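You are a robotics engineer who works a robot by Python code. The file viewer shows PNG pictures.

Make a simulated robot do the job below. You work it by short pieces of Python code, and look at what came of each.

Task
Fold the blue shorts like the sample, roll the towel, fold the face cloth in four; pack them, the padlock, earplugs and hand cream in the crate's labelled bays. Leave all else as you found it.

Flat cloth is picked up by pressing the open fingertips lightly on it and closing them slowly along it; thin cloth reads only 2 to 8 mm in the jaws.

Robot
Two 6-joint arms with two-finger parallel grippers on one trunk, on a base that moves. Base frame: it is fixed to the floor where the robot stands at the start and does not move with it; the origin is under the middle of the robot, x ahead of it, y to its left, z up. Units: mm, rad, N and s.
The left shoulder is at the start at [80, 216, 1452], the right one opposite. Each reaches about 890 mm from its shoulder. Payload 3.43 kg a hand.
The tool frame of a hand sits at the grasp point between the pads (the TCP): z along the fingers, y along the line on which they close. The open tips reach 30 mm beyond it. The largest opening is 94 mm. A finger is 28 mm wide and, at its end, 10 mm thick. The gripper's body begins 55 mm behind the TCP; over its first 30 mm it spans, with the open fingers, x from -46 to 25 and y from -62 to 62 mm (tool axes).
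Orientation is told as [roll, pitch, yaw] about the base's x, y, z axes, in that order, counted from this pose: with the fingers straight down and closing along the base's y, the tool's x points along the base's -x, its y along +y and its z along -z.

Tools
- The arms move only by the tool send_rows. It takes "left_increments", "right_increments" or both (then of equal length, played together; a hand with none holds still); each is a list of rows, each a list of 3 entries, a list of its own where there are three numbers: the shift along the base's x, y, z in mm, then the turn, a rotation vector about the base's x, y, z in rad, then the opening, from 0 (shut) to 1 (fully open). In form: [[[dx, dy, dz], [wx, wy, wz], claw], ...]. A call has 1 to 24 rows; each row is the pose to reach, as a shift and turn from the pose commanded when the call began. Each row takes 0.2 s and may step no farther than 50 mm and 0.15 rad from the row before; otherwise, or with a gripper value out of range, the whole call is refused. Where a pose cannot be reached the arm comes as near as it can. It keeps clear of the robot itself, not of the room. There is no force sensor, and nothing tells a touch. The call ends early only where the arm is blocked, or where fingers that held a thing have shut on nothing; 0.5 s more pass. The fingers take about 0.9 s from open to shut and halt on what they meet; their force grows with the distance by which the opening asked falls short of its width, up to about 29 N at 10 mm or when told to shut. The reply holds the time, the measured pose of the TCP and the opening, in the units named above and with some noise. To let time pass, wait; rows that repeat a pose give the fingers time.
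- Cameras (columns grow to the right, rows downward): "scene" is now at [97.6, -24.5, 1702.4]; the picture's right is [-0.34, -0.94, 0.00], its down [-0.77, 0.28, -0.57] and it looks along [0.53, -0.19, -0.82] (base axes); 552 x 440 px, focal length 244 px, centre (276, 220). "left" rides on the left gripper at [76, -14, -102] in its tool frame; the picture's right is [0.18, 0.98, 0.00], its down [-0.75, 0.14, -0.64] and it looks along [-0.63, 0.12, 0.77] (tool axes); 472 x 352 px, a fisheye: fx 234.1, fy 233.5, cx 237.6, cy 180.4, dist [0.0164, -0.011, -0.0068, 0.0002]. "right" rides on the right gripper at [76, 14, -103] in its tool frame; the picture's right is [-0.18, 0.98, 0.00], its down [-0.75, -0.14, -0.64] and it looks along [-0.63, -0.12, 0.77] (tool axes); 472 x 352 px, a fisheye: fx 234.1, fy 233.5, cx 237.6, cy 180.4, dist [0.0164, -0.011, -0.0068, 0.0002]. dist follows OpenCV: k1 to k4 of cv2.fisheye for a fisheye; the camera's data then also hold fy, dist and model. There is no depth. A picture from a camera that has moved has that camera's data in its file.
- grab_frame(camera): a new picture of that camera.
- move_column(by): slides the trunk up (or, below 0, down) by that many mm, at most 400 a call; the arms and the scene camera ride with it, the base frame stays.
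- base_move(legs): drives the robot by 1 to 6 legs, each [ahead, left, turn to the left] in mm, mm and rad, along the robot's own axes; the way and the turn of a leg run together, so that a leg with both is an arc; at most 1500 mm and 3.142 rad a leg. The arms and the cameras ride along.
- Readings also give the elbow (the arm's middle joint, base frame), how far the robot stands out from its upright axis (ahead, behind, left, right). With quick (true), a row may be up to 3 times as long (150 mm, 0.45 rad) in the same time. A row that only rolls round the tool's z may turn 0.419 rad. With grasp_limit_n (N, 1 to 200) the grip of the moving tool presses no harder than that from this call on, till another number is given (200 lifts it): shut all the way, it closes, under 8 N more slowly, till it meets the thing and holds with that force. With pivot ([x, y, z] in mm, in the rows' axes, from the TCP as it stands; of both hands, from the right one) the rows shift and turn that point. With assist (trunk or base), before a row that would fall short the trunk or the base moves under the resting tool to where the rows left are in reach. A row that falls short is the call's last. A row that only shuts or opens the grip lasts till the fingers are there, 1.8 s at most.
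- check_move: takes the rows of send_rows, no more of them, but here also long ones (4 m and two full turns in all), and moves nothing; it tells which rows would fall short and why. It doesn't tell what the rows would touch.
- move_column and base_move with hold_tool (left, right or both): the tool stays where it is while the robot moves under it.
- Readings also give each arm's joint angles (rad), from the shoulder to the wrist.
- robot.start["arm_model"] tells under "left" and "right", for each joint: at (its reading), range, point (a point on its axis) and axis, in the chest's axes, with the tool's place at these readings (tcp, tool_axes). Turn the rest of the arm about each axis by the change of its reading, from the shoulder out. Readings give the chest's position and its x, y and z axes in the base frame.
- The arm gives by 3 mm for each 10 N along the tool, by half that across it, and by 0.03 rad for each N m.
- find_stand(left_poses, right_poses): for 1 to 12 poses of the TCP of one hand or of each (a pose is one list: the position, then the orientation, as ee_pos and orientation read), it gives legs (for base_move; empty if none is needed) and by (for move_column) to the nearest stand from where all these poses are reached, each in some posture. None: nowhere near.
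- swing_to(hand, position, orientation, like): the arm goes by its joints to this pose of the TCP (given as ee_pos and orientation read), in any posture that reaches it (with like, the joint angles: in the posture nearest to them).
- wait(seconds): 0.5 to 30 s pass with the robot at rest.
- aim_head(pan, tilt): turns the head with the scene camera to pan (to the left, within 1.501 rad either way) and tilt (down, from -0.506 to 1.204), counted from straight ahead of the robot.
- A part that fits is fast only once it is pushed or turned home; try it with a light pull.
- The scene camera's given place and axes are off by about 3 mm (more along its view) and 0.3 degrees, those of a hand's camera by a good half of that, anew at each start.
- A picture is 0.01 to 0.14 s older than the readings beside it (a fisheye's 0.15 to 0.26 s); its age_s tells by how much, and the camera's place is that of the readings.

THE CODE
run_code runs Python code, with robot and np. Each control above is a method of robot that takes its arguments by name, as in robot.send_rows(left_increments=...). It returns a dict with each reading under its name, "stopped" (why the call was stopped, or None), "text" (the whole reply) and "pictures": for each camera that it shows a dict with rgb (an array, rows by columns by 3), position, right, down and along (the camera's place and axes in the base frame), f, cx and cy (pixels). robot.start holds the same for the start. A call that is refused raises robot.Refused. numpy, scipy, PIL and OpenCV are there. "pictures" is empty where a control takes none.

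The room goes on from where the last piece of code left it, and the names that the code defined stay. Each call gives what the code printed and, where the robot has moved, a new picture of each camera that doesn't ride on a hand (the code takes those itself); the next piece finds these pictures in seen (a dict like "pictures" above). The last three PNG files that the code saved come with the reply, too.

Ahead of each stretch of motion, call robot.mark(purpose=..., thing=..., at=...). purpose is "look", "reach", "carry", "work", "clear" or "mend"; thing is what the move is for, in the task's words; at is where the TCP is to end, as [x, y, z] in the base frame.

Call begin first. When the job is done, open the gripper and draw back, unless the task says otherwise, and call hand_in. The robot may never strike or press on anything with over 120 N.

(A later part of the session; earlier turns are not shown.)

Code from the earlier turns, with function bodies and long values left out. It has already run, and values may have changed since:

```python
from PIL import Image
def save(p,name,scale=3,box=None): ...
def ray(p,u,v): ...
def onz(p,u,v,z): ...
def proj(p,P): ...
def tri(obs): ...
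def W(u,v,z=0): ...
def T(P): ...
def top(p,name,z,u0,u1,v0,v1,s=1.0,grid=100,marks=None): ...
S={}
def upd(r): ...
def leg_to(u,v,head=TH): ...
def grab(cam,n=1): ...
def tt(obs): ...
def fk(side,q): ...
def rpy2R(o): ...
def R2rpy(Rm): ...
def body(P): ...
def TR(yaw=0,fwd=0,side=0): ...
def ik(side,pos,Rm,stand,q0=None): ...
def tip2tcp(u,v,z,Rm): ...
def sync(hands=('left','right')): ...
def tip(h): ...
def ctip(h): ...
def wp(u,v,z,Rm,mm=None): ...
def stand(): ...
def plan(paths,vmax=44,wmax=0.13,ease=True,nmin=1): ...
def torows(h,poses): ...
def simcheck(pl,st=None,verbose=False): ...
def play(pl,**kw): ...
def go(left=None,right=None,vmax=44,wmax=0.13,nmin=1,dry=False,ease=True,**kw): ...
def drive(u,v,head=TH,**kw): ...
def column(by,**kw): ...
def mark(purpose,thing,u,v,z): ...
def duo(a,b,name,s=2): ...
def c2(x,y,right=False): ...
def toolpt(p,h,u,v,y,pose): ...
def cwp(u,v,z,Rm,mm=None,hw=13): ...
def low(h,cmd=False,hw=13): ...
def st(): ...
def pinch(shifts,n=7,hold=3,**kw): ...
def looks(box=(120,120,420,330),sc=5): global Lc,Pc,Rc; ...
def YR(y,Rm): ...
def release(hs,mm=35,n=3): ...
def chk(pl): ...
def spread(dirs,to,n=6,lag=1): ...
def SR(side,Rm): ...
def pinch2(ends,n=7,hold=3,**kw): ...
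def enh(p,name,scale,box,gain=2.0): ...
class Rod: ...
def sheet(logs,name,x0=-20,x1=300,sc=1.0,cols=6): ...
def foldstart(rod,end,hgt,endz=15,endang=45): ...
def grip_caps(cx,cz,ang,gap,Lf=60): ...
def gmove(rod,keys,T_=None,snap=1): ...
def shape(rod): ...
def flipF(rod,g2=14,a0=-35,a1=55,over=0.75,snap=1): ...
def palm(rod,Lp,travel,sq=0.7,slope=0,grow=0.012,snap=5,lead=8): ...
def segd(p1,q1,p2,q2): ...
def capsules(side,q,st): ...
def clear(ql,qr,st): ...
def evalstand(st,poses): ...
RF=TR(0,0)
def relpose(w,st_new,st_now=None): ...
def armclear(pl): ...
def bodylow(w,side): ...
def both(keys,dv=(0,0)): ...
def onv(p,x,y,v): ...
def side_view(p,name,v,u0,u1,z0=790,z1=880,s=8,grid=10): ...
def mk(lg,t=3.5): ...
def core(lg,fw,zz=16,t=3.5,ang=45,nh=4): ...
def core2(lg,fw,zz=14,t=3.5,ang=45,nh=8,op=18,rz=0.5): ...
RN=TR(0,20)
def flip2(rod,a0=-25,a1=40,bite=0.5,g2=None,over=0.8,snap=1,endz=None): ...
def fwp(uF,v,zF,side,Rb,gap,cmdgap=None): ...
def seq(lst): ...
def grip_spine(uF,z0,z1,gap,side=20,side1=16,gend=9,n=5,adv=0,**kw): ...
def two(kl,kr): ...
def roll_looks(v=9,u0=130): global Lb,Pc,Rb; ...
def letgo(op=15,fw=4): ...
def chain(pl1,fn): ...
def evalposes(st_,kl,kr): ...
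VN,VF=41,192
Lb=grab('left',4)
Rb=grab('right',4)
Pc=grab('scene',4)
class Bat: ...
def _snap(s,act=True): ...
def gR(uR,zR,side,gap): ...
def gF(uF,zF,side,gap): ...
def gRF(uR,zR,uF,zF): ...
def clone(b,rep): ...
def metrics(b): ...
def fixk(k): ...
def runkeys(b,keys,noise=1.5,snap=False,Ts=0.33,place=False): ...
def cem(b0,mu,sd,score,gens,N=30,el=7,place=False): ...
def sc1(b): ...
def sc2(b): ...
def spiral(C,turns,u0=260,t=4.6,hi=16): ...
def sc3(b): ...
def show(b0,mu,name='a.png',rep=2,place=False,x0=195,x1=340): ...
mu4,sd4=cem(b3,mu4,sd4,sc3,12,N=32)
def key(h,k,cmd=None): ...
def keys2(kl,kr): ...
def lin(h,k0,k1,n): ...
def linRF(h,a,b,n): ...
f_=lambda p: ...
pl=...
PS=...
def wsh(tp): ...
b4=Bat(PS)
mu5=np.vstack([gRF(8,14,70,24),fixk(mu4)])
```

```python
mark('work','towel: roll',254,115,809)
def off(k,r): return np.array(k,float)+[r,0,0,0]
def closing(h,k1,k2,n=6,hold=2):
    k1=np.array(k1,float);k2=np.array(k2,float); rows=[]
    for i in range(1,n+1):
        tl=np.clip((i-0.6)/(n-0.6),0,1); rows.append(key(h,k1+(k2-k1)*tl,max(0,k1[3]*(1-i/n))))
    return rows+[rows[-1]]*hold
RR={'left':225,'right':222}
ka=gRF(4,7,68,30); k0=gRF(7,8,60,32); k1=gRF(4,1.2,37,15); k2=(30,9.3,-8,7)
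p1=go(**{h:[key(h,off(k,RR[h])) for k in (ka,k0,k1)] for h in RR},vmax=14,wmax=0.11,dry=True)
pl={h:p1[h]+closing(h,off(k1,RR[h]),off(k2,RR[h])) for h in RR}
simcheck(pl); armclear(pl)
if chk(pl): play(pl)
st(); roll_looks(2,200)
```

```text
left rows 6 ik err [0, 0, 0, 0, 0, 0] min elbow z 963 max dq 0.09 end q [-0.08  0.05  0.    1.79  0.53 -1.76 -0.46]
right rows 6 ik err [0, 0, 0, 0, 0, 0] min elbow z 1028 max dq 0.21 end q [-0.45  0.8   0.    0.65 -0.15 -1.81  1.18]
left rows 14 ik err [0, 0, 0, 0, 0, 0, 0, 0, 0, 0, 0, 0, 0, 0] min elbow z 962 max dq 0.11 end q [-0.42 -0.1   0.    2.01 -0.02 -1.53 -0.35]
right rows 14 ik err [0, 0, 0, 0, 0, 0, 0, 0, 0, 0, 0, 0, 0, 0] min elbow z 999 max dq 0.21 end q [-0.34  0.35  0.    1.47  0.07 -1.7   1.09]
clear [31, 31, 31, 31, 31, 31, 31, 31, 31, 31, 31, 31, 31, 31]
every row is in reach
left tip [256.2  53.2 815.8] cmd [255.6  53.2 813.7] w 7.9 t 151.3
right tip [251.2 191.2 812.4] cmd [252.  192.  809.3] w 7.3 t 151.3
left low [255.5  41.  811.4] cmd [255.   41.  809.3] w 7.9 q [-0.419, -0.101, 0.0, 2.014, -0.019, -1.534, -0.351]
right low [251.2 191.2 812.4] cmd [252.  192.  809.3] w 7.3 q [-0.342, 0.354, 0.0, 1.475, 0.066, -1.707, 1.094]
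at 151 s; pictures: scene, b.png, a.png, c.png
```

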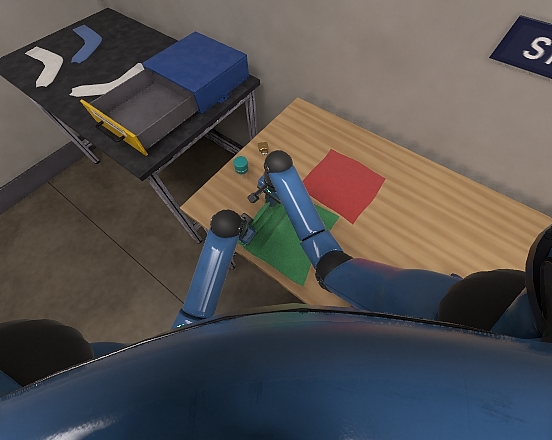

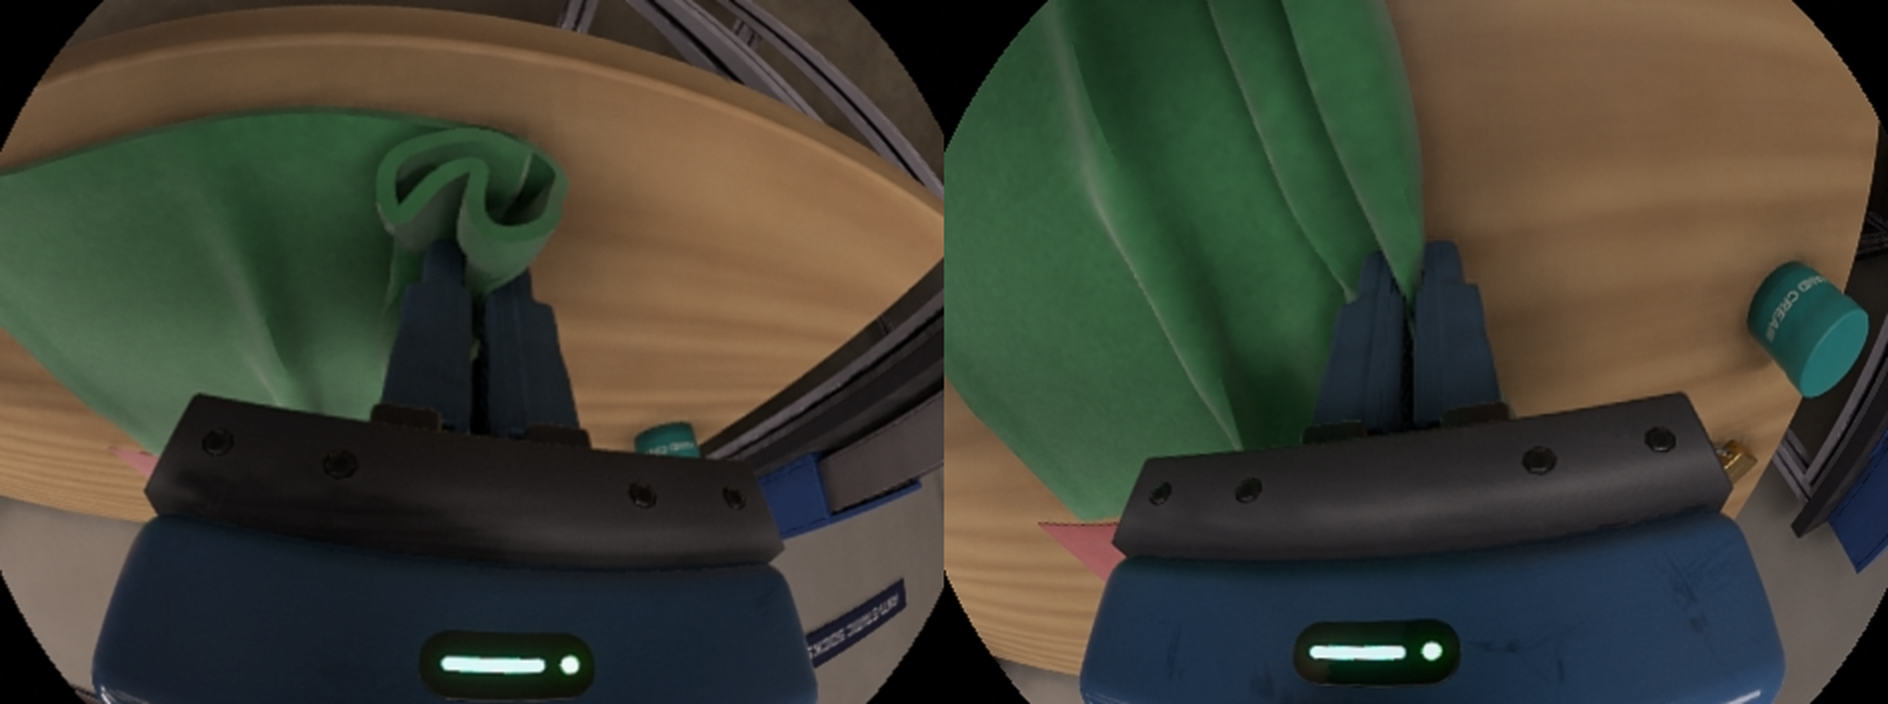

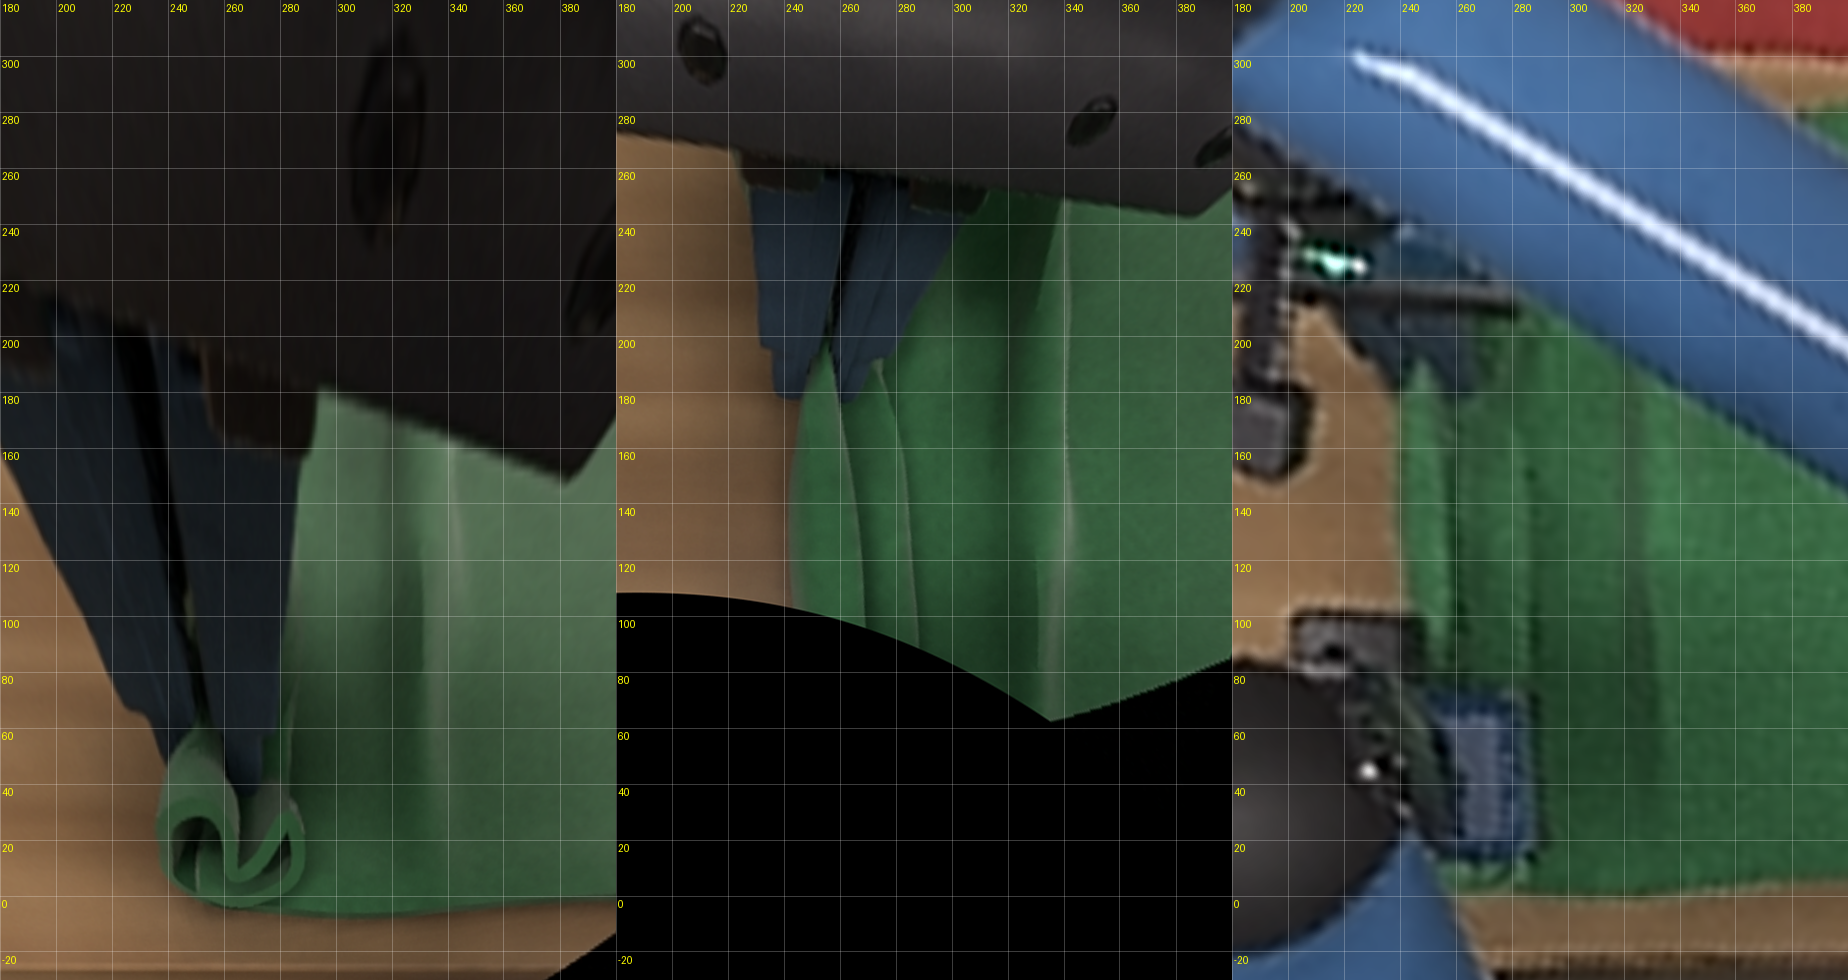

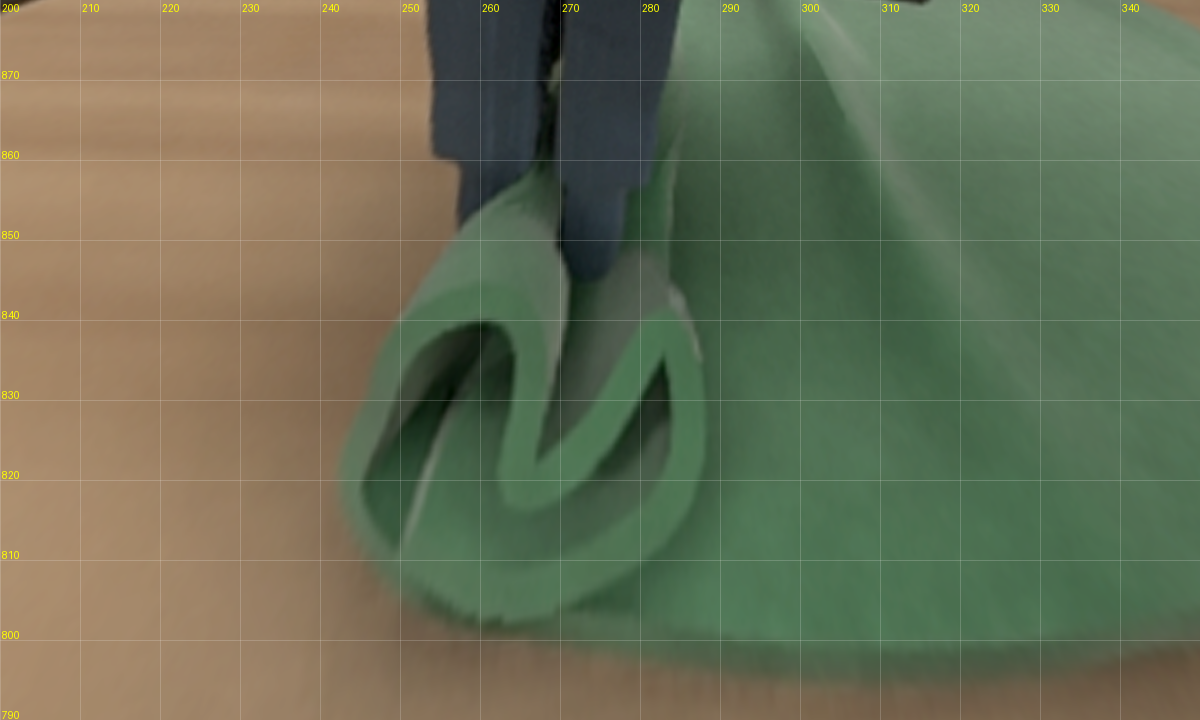

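```python
def key(h,k,cmd=None,dv=0):
    u,z,sd_,g=[float(a) for a in k[:4]]
    return cwp(u,(VN if h=='left' else VF)+dv,800+z,SR(sd_,RN if h=='left' else RF),g if cmd is None else cmd)
p1=go(left=[key('left',(246,13,-8,0))],right=[key('right',(230,13,-8,0))],vmax=12,dry=True)
RR={'left':217,'right':201}
pl=chain(p1,lambda:plan({h:[key(h,off(k,RR[h]),0,dv) for k,dv in (((44,25,-8,0),1),((70,30,-16,0),2),((90,28,-24,0),3))] for h in RR},vmax=16))
simcheck(pl); armclear(pl)
if chk(pl): play(pl)
st(); roll_looks(2,220)
```

```text
left rows 3 ik err [0, 0, 0] min elbow z 962 max dq 0.01 end q [-0.39 -0.09  0.    2.01 -0.01 -1.54 -0.38]
right rows 3 ik err [0, 0, 0] min elbow z 1002 max dq 0.04 end q [-0.36  0.41  0.    1.39  0.06 -1.68  1.11]
left rows 9 ik err [0, 0, 0, 0, 0, 0, 0, 0, 0] min elbow z 962 max dq 0.12 end q [-0.78 -0.13  0.    2.04 -0.41 -1.55 -0.1 ]
right rows 9 ik err [0, 0, 0, 0, 0, 0, 0, 0, 0] min elbow z 971 max dq 0.1 end q [-0.21  0.12  0.    1.79  0.24 -1.57  0.99]
clear [32, 35, 36, 36, 36, 36, 36, 37, 37]
every row is in reach
left tip [308.7  56.1 830.9] cmd [308.8  56.2 832.1] w 6.9 t 153.7
right tip [291.6 194.3 827.2] cmd [291. 195. 828.] w 7.3 t 153.7
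left low [306.8  43.9 826.8] cmd [307.  44. 828.] w 6.9 q [-0.785, -0.14, 0.0, 2.047, -0.412, -1.545, -0.098]
right low [291.6 194.3 827.2] cmd [291. 195. 828.] w 7.3 q [-0.213, 0.119, 0.0, 1.796, 0.234, -1.574, 0.993]
at 154 s; pictures: scene, b.png, a.png, c.png
```

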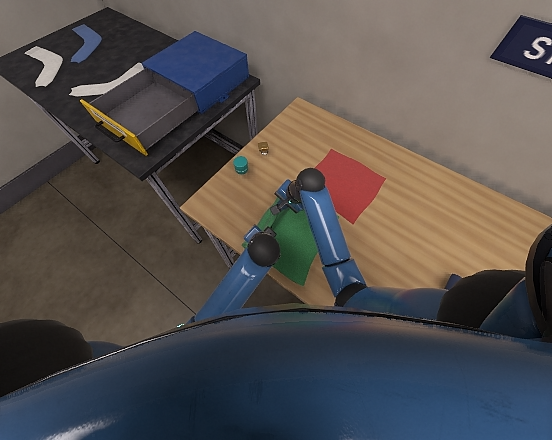

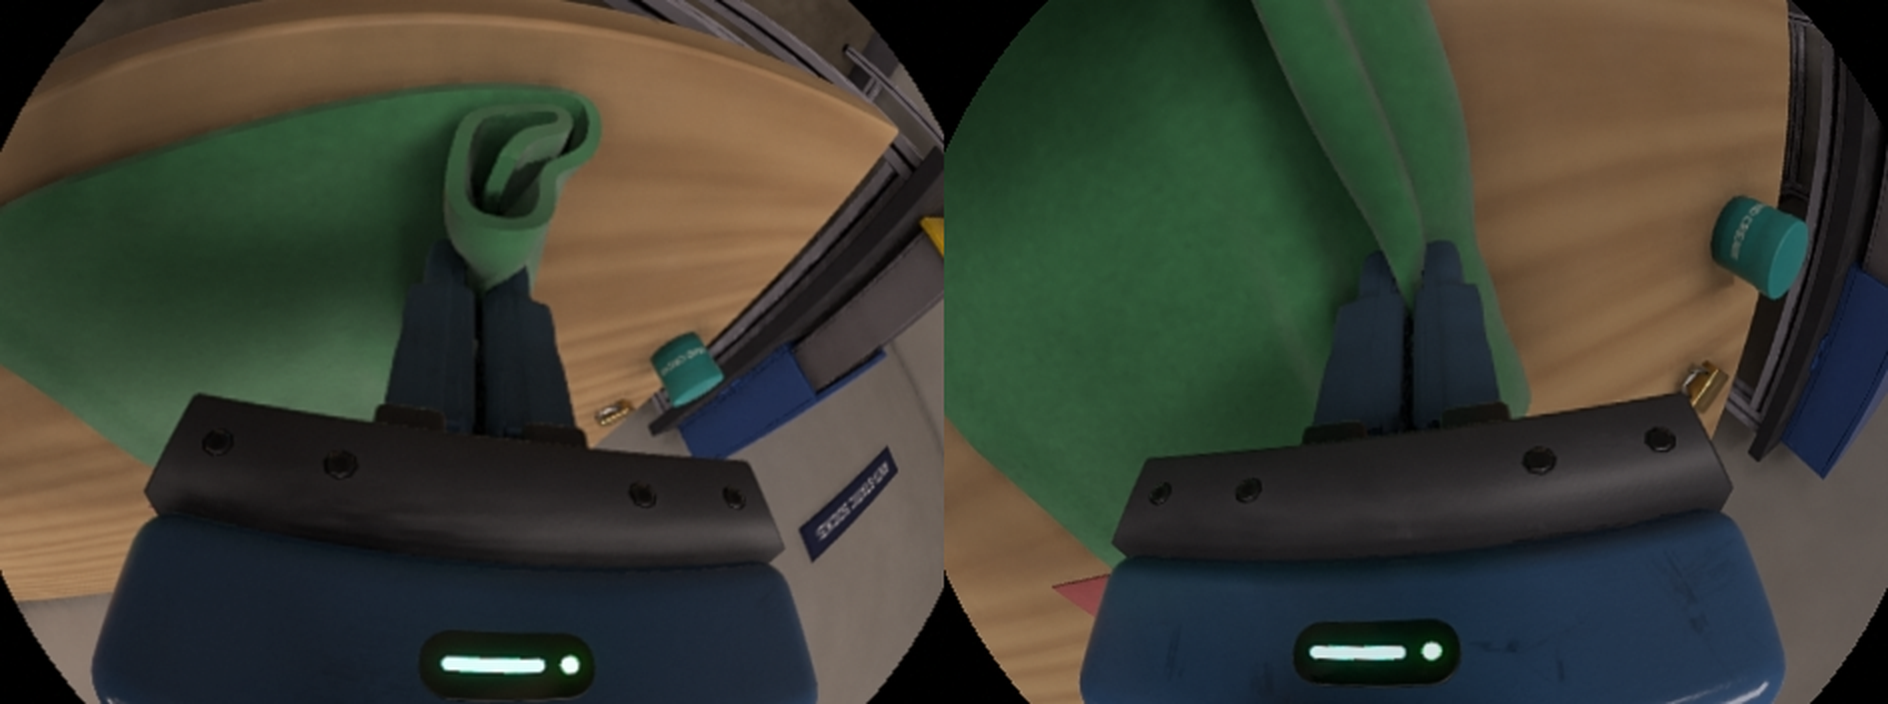

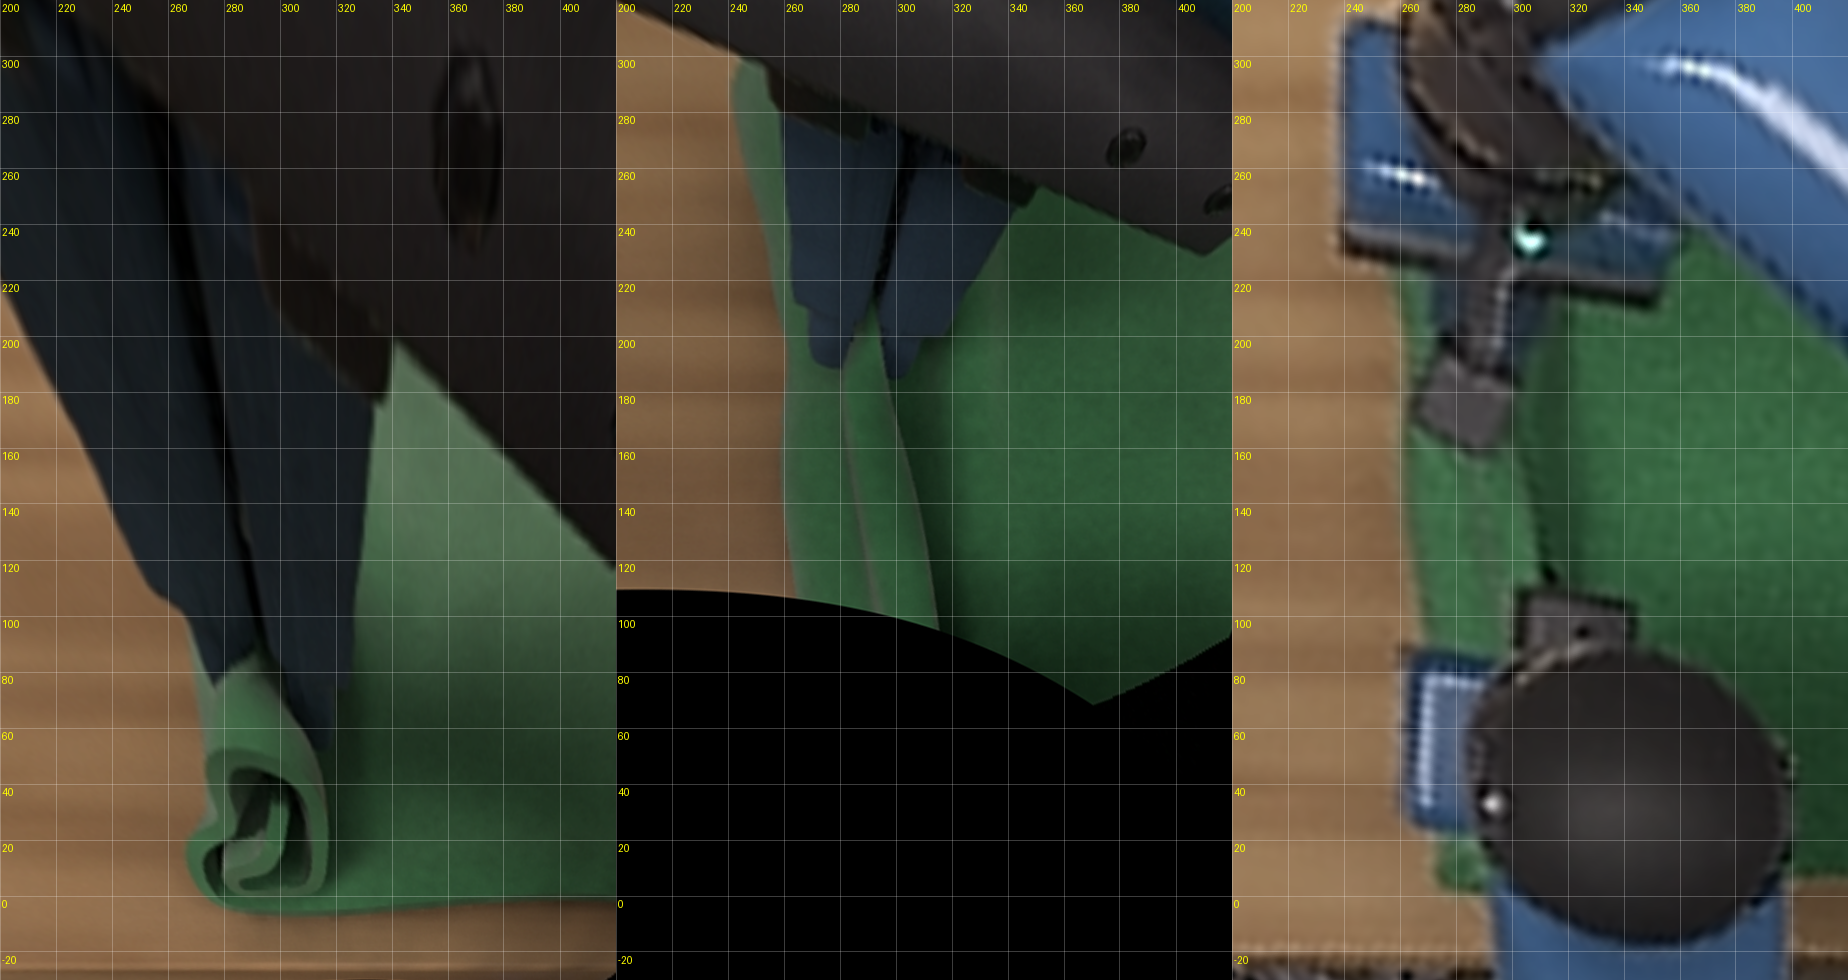

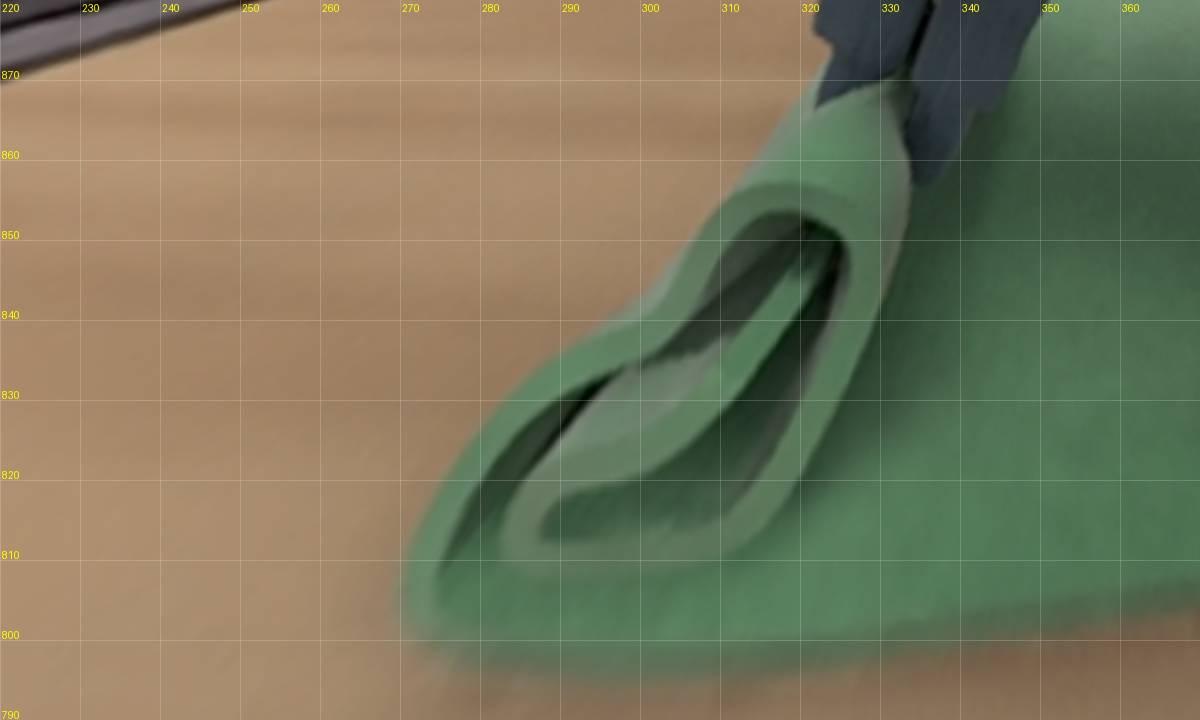

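```python
p1=plan({h:[key(h,off((104,19.5,-39,0),RR[h]),0,4)] for h in RR},vmax=12,wmax=0.11)
def rel(h,r,dv=4,k5=(104,19.5,-39,7),k6=(122,15.5,-20,27),k7=(140,18,-8,28)):
    k5,k6,k7=[np.array(k,float) for k in(k5,k6,k7)]; rows=[key(h,off(k5,r),13,dv)]
    for t in(0.33,0.67,1): rows.append(key(h,off(k5+(k6-k5)*t,r),min(k6[3],13+(k6[3]-13)*t*1.5),dv))
    for t in(0.5,1): rows.append(key(h,off(k6+(k7-k6)*t,r),k6[3],dv))
    return rows
p2={h:p1[h]+rel(h,RR[h]) for h in RR}
pl=chain(p2,lambda:plan({h:[key(h,off((138,42,-6,34),RR[h]),None,4),key(h,off((98,54,12,42),RR[h]),None,4)] for h in RR},vmax=26))
simcheck(pl); armclear(pl)
if chk(pl): play(pl)
st(); roll_looks(2,250)
```

```text
left rows 15 ik err [0, 0, 0, 0, 0, 0, 0, 0, 0, 0, 0, 0, 0, 0, 0] min elbow z 962 max dq 0.17 end q [-0.37 -0.04  0.    2.08  0.32 -1.77 -0.23]
right rows 15 ik err [0, 0, 0, 0, 0, 0, 0, 0, 0, 0, 0, 0, 0, 11, 16] min elbow z 963 max dq 0.16 end q [-0.37  0.45  0.    1.43 -0.11 -2.01  1.06]
clear [37, 37, 37, 37, 37, 37, 37, 36, 36, 36, 36, 36, 35, 37, 39]
right hand would fall short: row 14, 15 (row 14: joint 5 at its end (1 is at the shoulder); short by 19.0 mm and 0.122 rad; the last pose is in reach with the trunk moved by 50.0 mm; with assist the robot looks for a place from which the rows are in reach)
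left low [306.8  43.9 826.8] cmd [307.  44. 828.] w 6.9 q [-0.785, -0.14, 0.0, 2.047, -0.412, -1.545, -0.098]
right low [291.6 194.3 827.2] cmd [291. 195. 828.] w 7.3 q [-0.213, 0.119, 0.0, 1.796, 0.234, -1.574, 0.993]
at 154 s; pictures: scene, b.png, a.png, c.png
```

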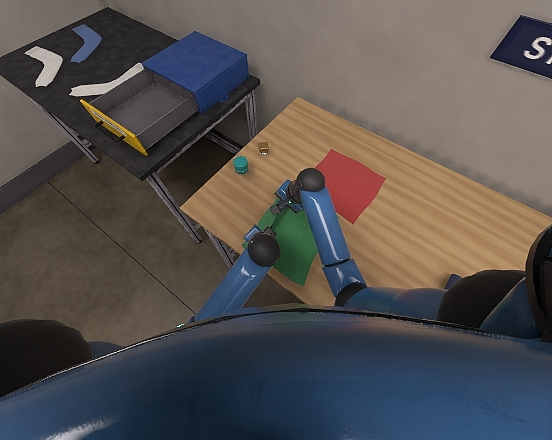

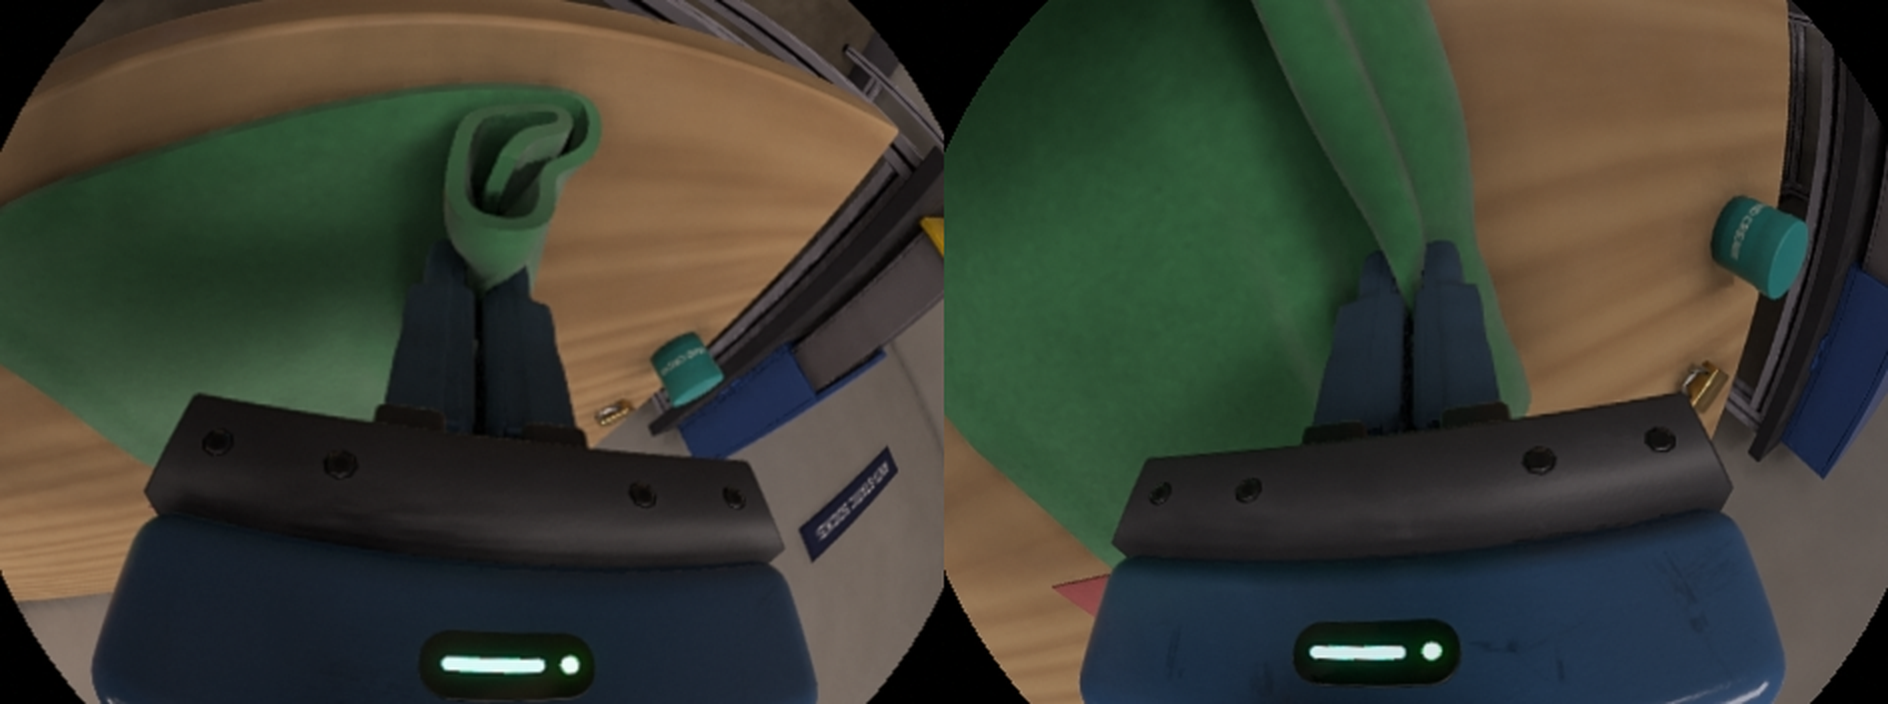

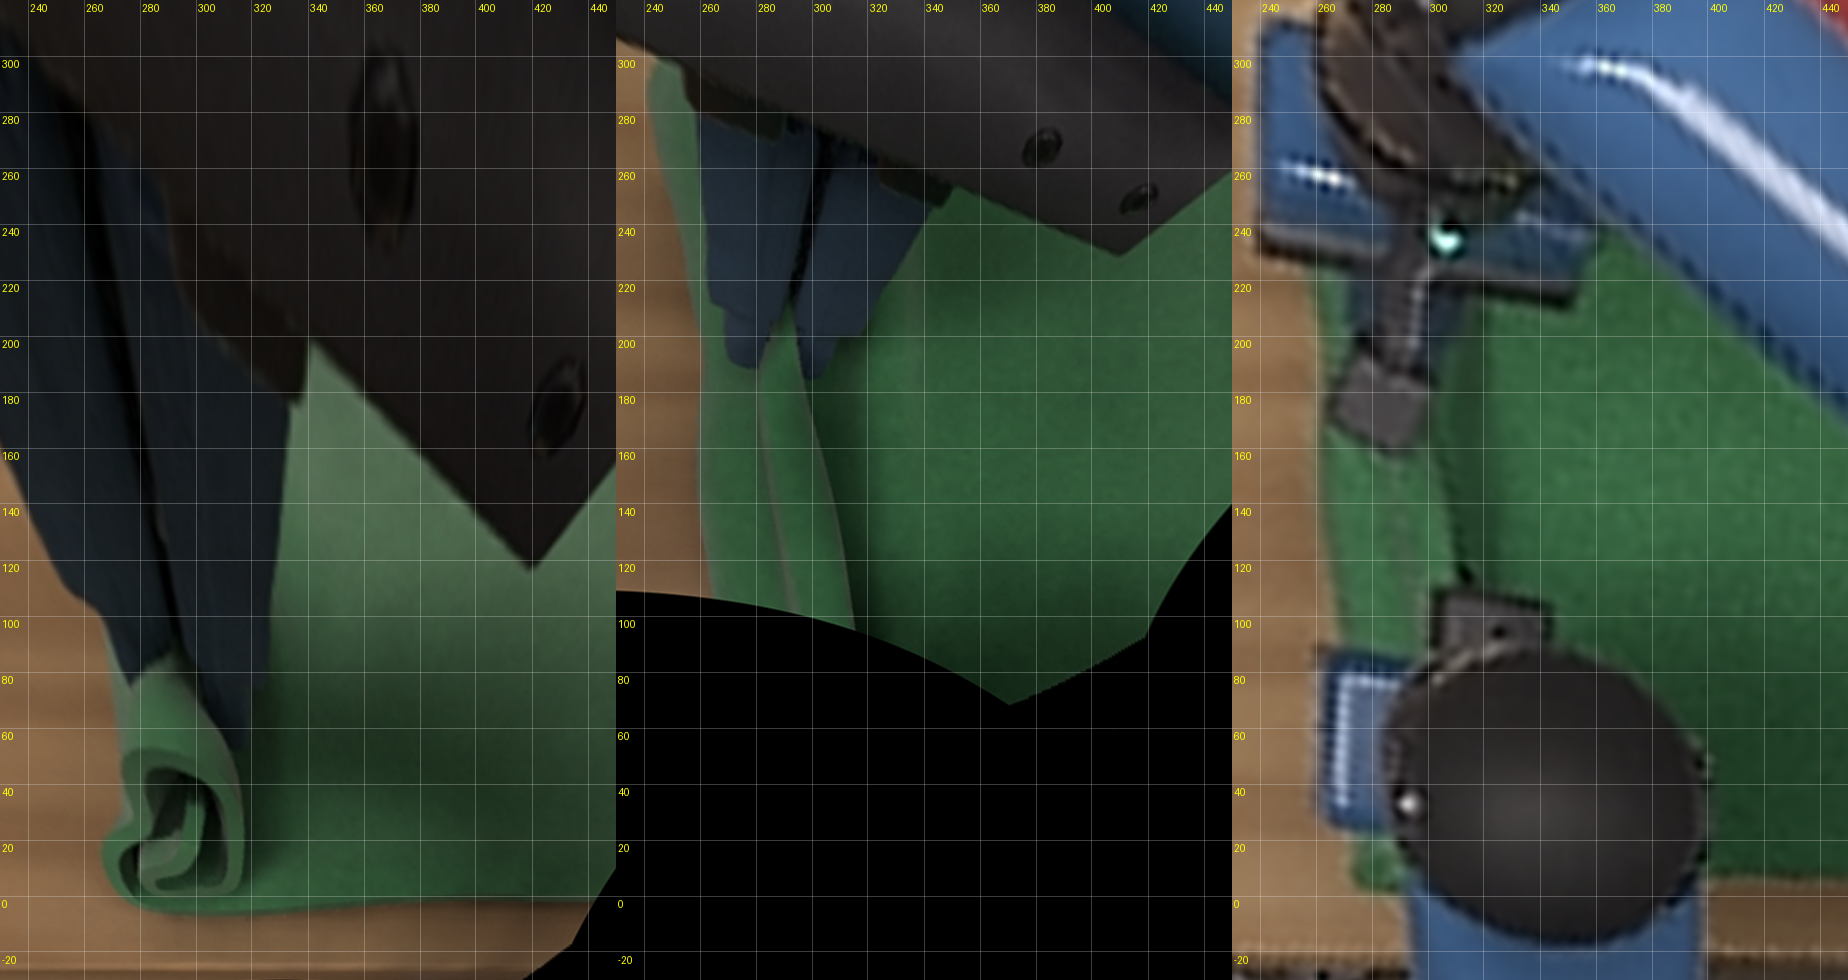

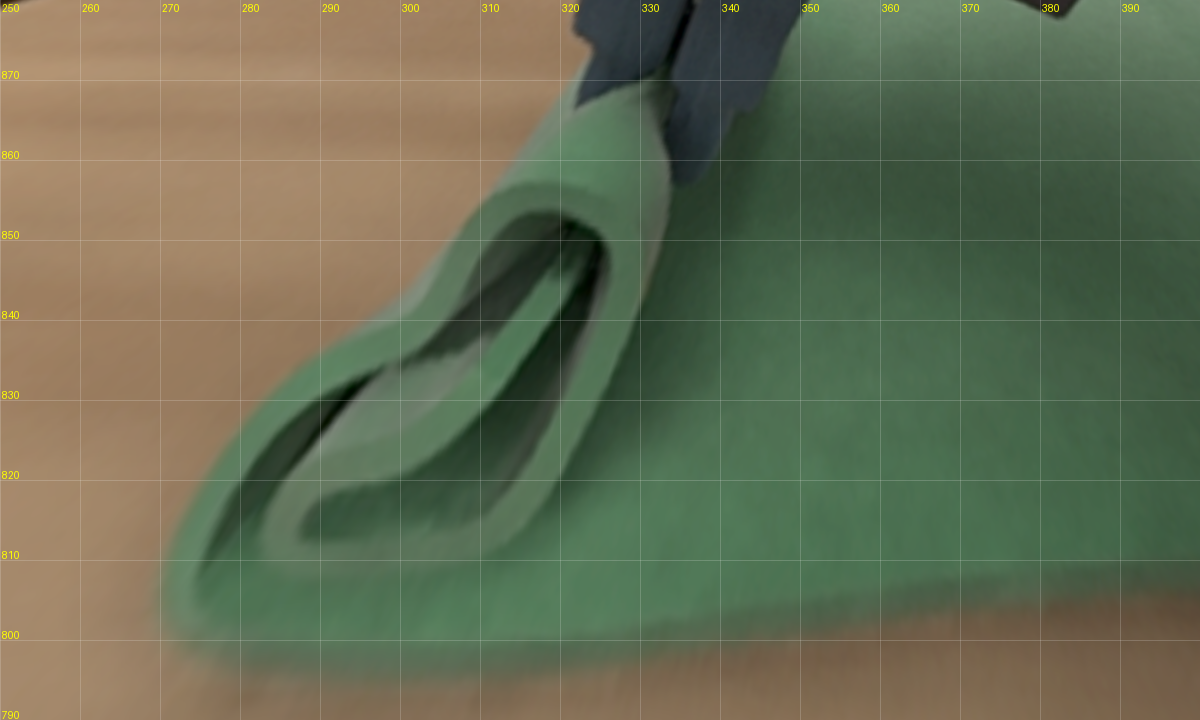

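```python
def tst(fw,st_,r=(287,271),back=0):
    ql=S['left_joint angles'];qr=S['right_joint angles'];out=[]
    for i,(u,z,sd_) in enumerate([(28,48,8),(26,24,22),(20,8,23),(30,9,-8),(44-back,25,-8),(104-back,19,-39),(140-back,18,-8)]):
        wl=cwp(u+r[0],VN+4,800+z,SR(sd_,RN)); wr=cwp(u+r[1],VF+4,800+z,SR(sd_,TR(0,fw)))
        ql,el,_=ik('left',wl[0],wl[1],st_,ql); qr,er,_=ik('right',wr[0],wr[1],st_,qr)
        out.append((round(max(el,er)),round(clear(ql,qr,st_)),round(float(ql[0]),2),round(float(qr[3]),2),round(float(qr[5]),2)))
    print(fw,np.round(st_,2),back); print('  ',out)
s0=stand()
tst(0,s0,back=70); tst(6,s0,back=70); tst(0,(s0[0],s0[1],s0[2],1366),back=70); tst(0,(668,-236,.74,1326)); tst(0,(655,-236,.74,1326))
```

```text
0 [ 598.42 -236.73    0.74 1326.2 ] 70
   [(5, 36, -0.41, 1.49, -2.01), (7, 37, -0.26, 1.1, -2.01), (0, 34, -0.23, 1.01, -1.97), (0, 36, -0.62, 1.64, -1.75), (0, 36, -0.44, 1.48, -1.73), (0, 37, -0.99, 1.85, -1.3), (0, 36, -0.75, 1.78, -1.81)]
6 [ 598.42 -236.73    0.74 1326.2 ] 70
   [(0, 36, -0.41, 1.51, -1.99), (0, 35, -0.26, 1.15, -2.0), (0, 35, -0.23, 1.04, -1.94), (0, 37, -0.62, 1.66, -1.71), (0, 37, -0.44, 1.5, -1.69), (0, 38, -0.99, 1.87, -1.22), (0, 37, -0.75, 1.8, -1.76)]
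0 [ 598.42 -236.73    0.74 1366.  ] 70
   [(0, 35, -0.41, 1.39, -1.91), (0, 34, -0.26, 0.99, -1.91), (0, 34, -0.23, 0.84, -1.83), (0, 36, -0.62, 1.53, -1.63), (0, 36, -0.44, 1.37, -1.62), (0, 37, -0.99, 1.73, -1.19), (0, 36, -0.75, 1.68, -1.69)]
0 [ 668.   -236.      0.74 1326.  ] 0
   [(0, 35, -0.22, 1.17, -1.91), (0, 34, -0.09, 0.6, -1.81), (3, 32, -0.07, 0.22, -1.6), (0, 36, -0.4, 1.39, -1.67), (0, 36, -0.44, 1.48, -1.74), (0, 37, -0.99, 1.85, -1.3), (0, 36, -0.75, 1.78, -1.82)]
0 [ 655.   -236.      0.74 1326.  ] 0
   [(0, 35, -0.25, 1.24, -1.94), (0, 34, -0.12, 0.74, -1.87), (0, 34, -0.1, 0.51, -1.75), (0, 36, -0.44, 1.44, -1.69), (0, 36, -0.48, 1.53, -1.75), (0, 37, -1.03, 1.88, -1.31), (0, 36, -0.8, 1.82, -1.82)]
at 154 s; pictures: none, as the robot has not moved
```

```python
pl=chain(p2,lambda:plan({h:[key(h,off((136,40,-7,34),RR[h]),None,4),key(h,off((104,48,-2,42),RR[h]),None,4)] for h in RR},vmax=24))
simcheck(pl)
if chk(pl): play(pl)
st(); roll_looks(2,250)
```

```text
left rows 14 ik err [0, 0, 0, 0, 0, 0, 0, 0, 0, 0, 0, 0, 0, 0] min elbow z 962 max dq 0.12 end q [-0.55 -0.09  0.    2.13  0.03 -1.69 -0.18]
right rows 14 ik err [0, 0, 0, 0, 0, 0, 0, 0, 0, 0, 0, 0, 0, 0] min elbow z 963 max dq 0.11 end q [-0.3   0.31  0.    1.66  0.02 -1.94  1.05]
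every row is in reach
left tip [320.8  57.2 851.8] cmd [321.2  57.2 852.4] w 40.6 t 157.5
right tip [305.5 195.9 847.7] cmd [305. 196. 848.] w 40.9 t 157.5
left low [320.6  45.  847.3] cmd [321.  45. 848.] w 40.6 q [-0.553, -0.089, 0.0, 2.129, 0.031, -1.686, -0.187]
right low [305.5 195.9 847.7] cmd [305. 196. 848.] w 40.9 q [-0.3, 0.311, 0.0, 1.662, 0.021, -1.946, 1.047]
at 157 s; pictures: scene, b.png, a.png, c.png
```

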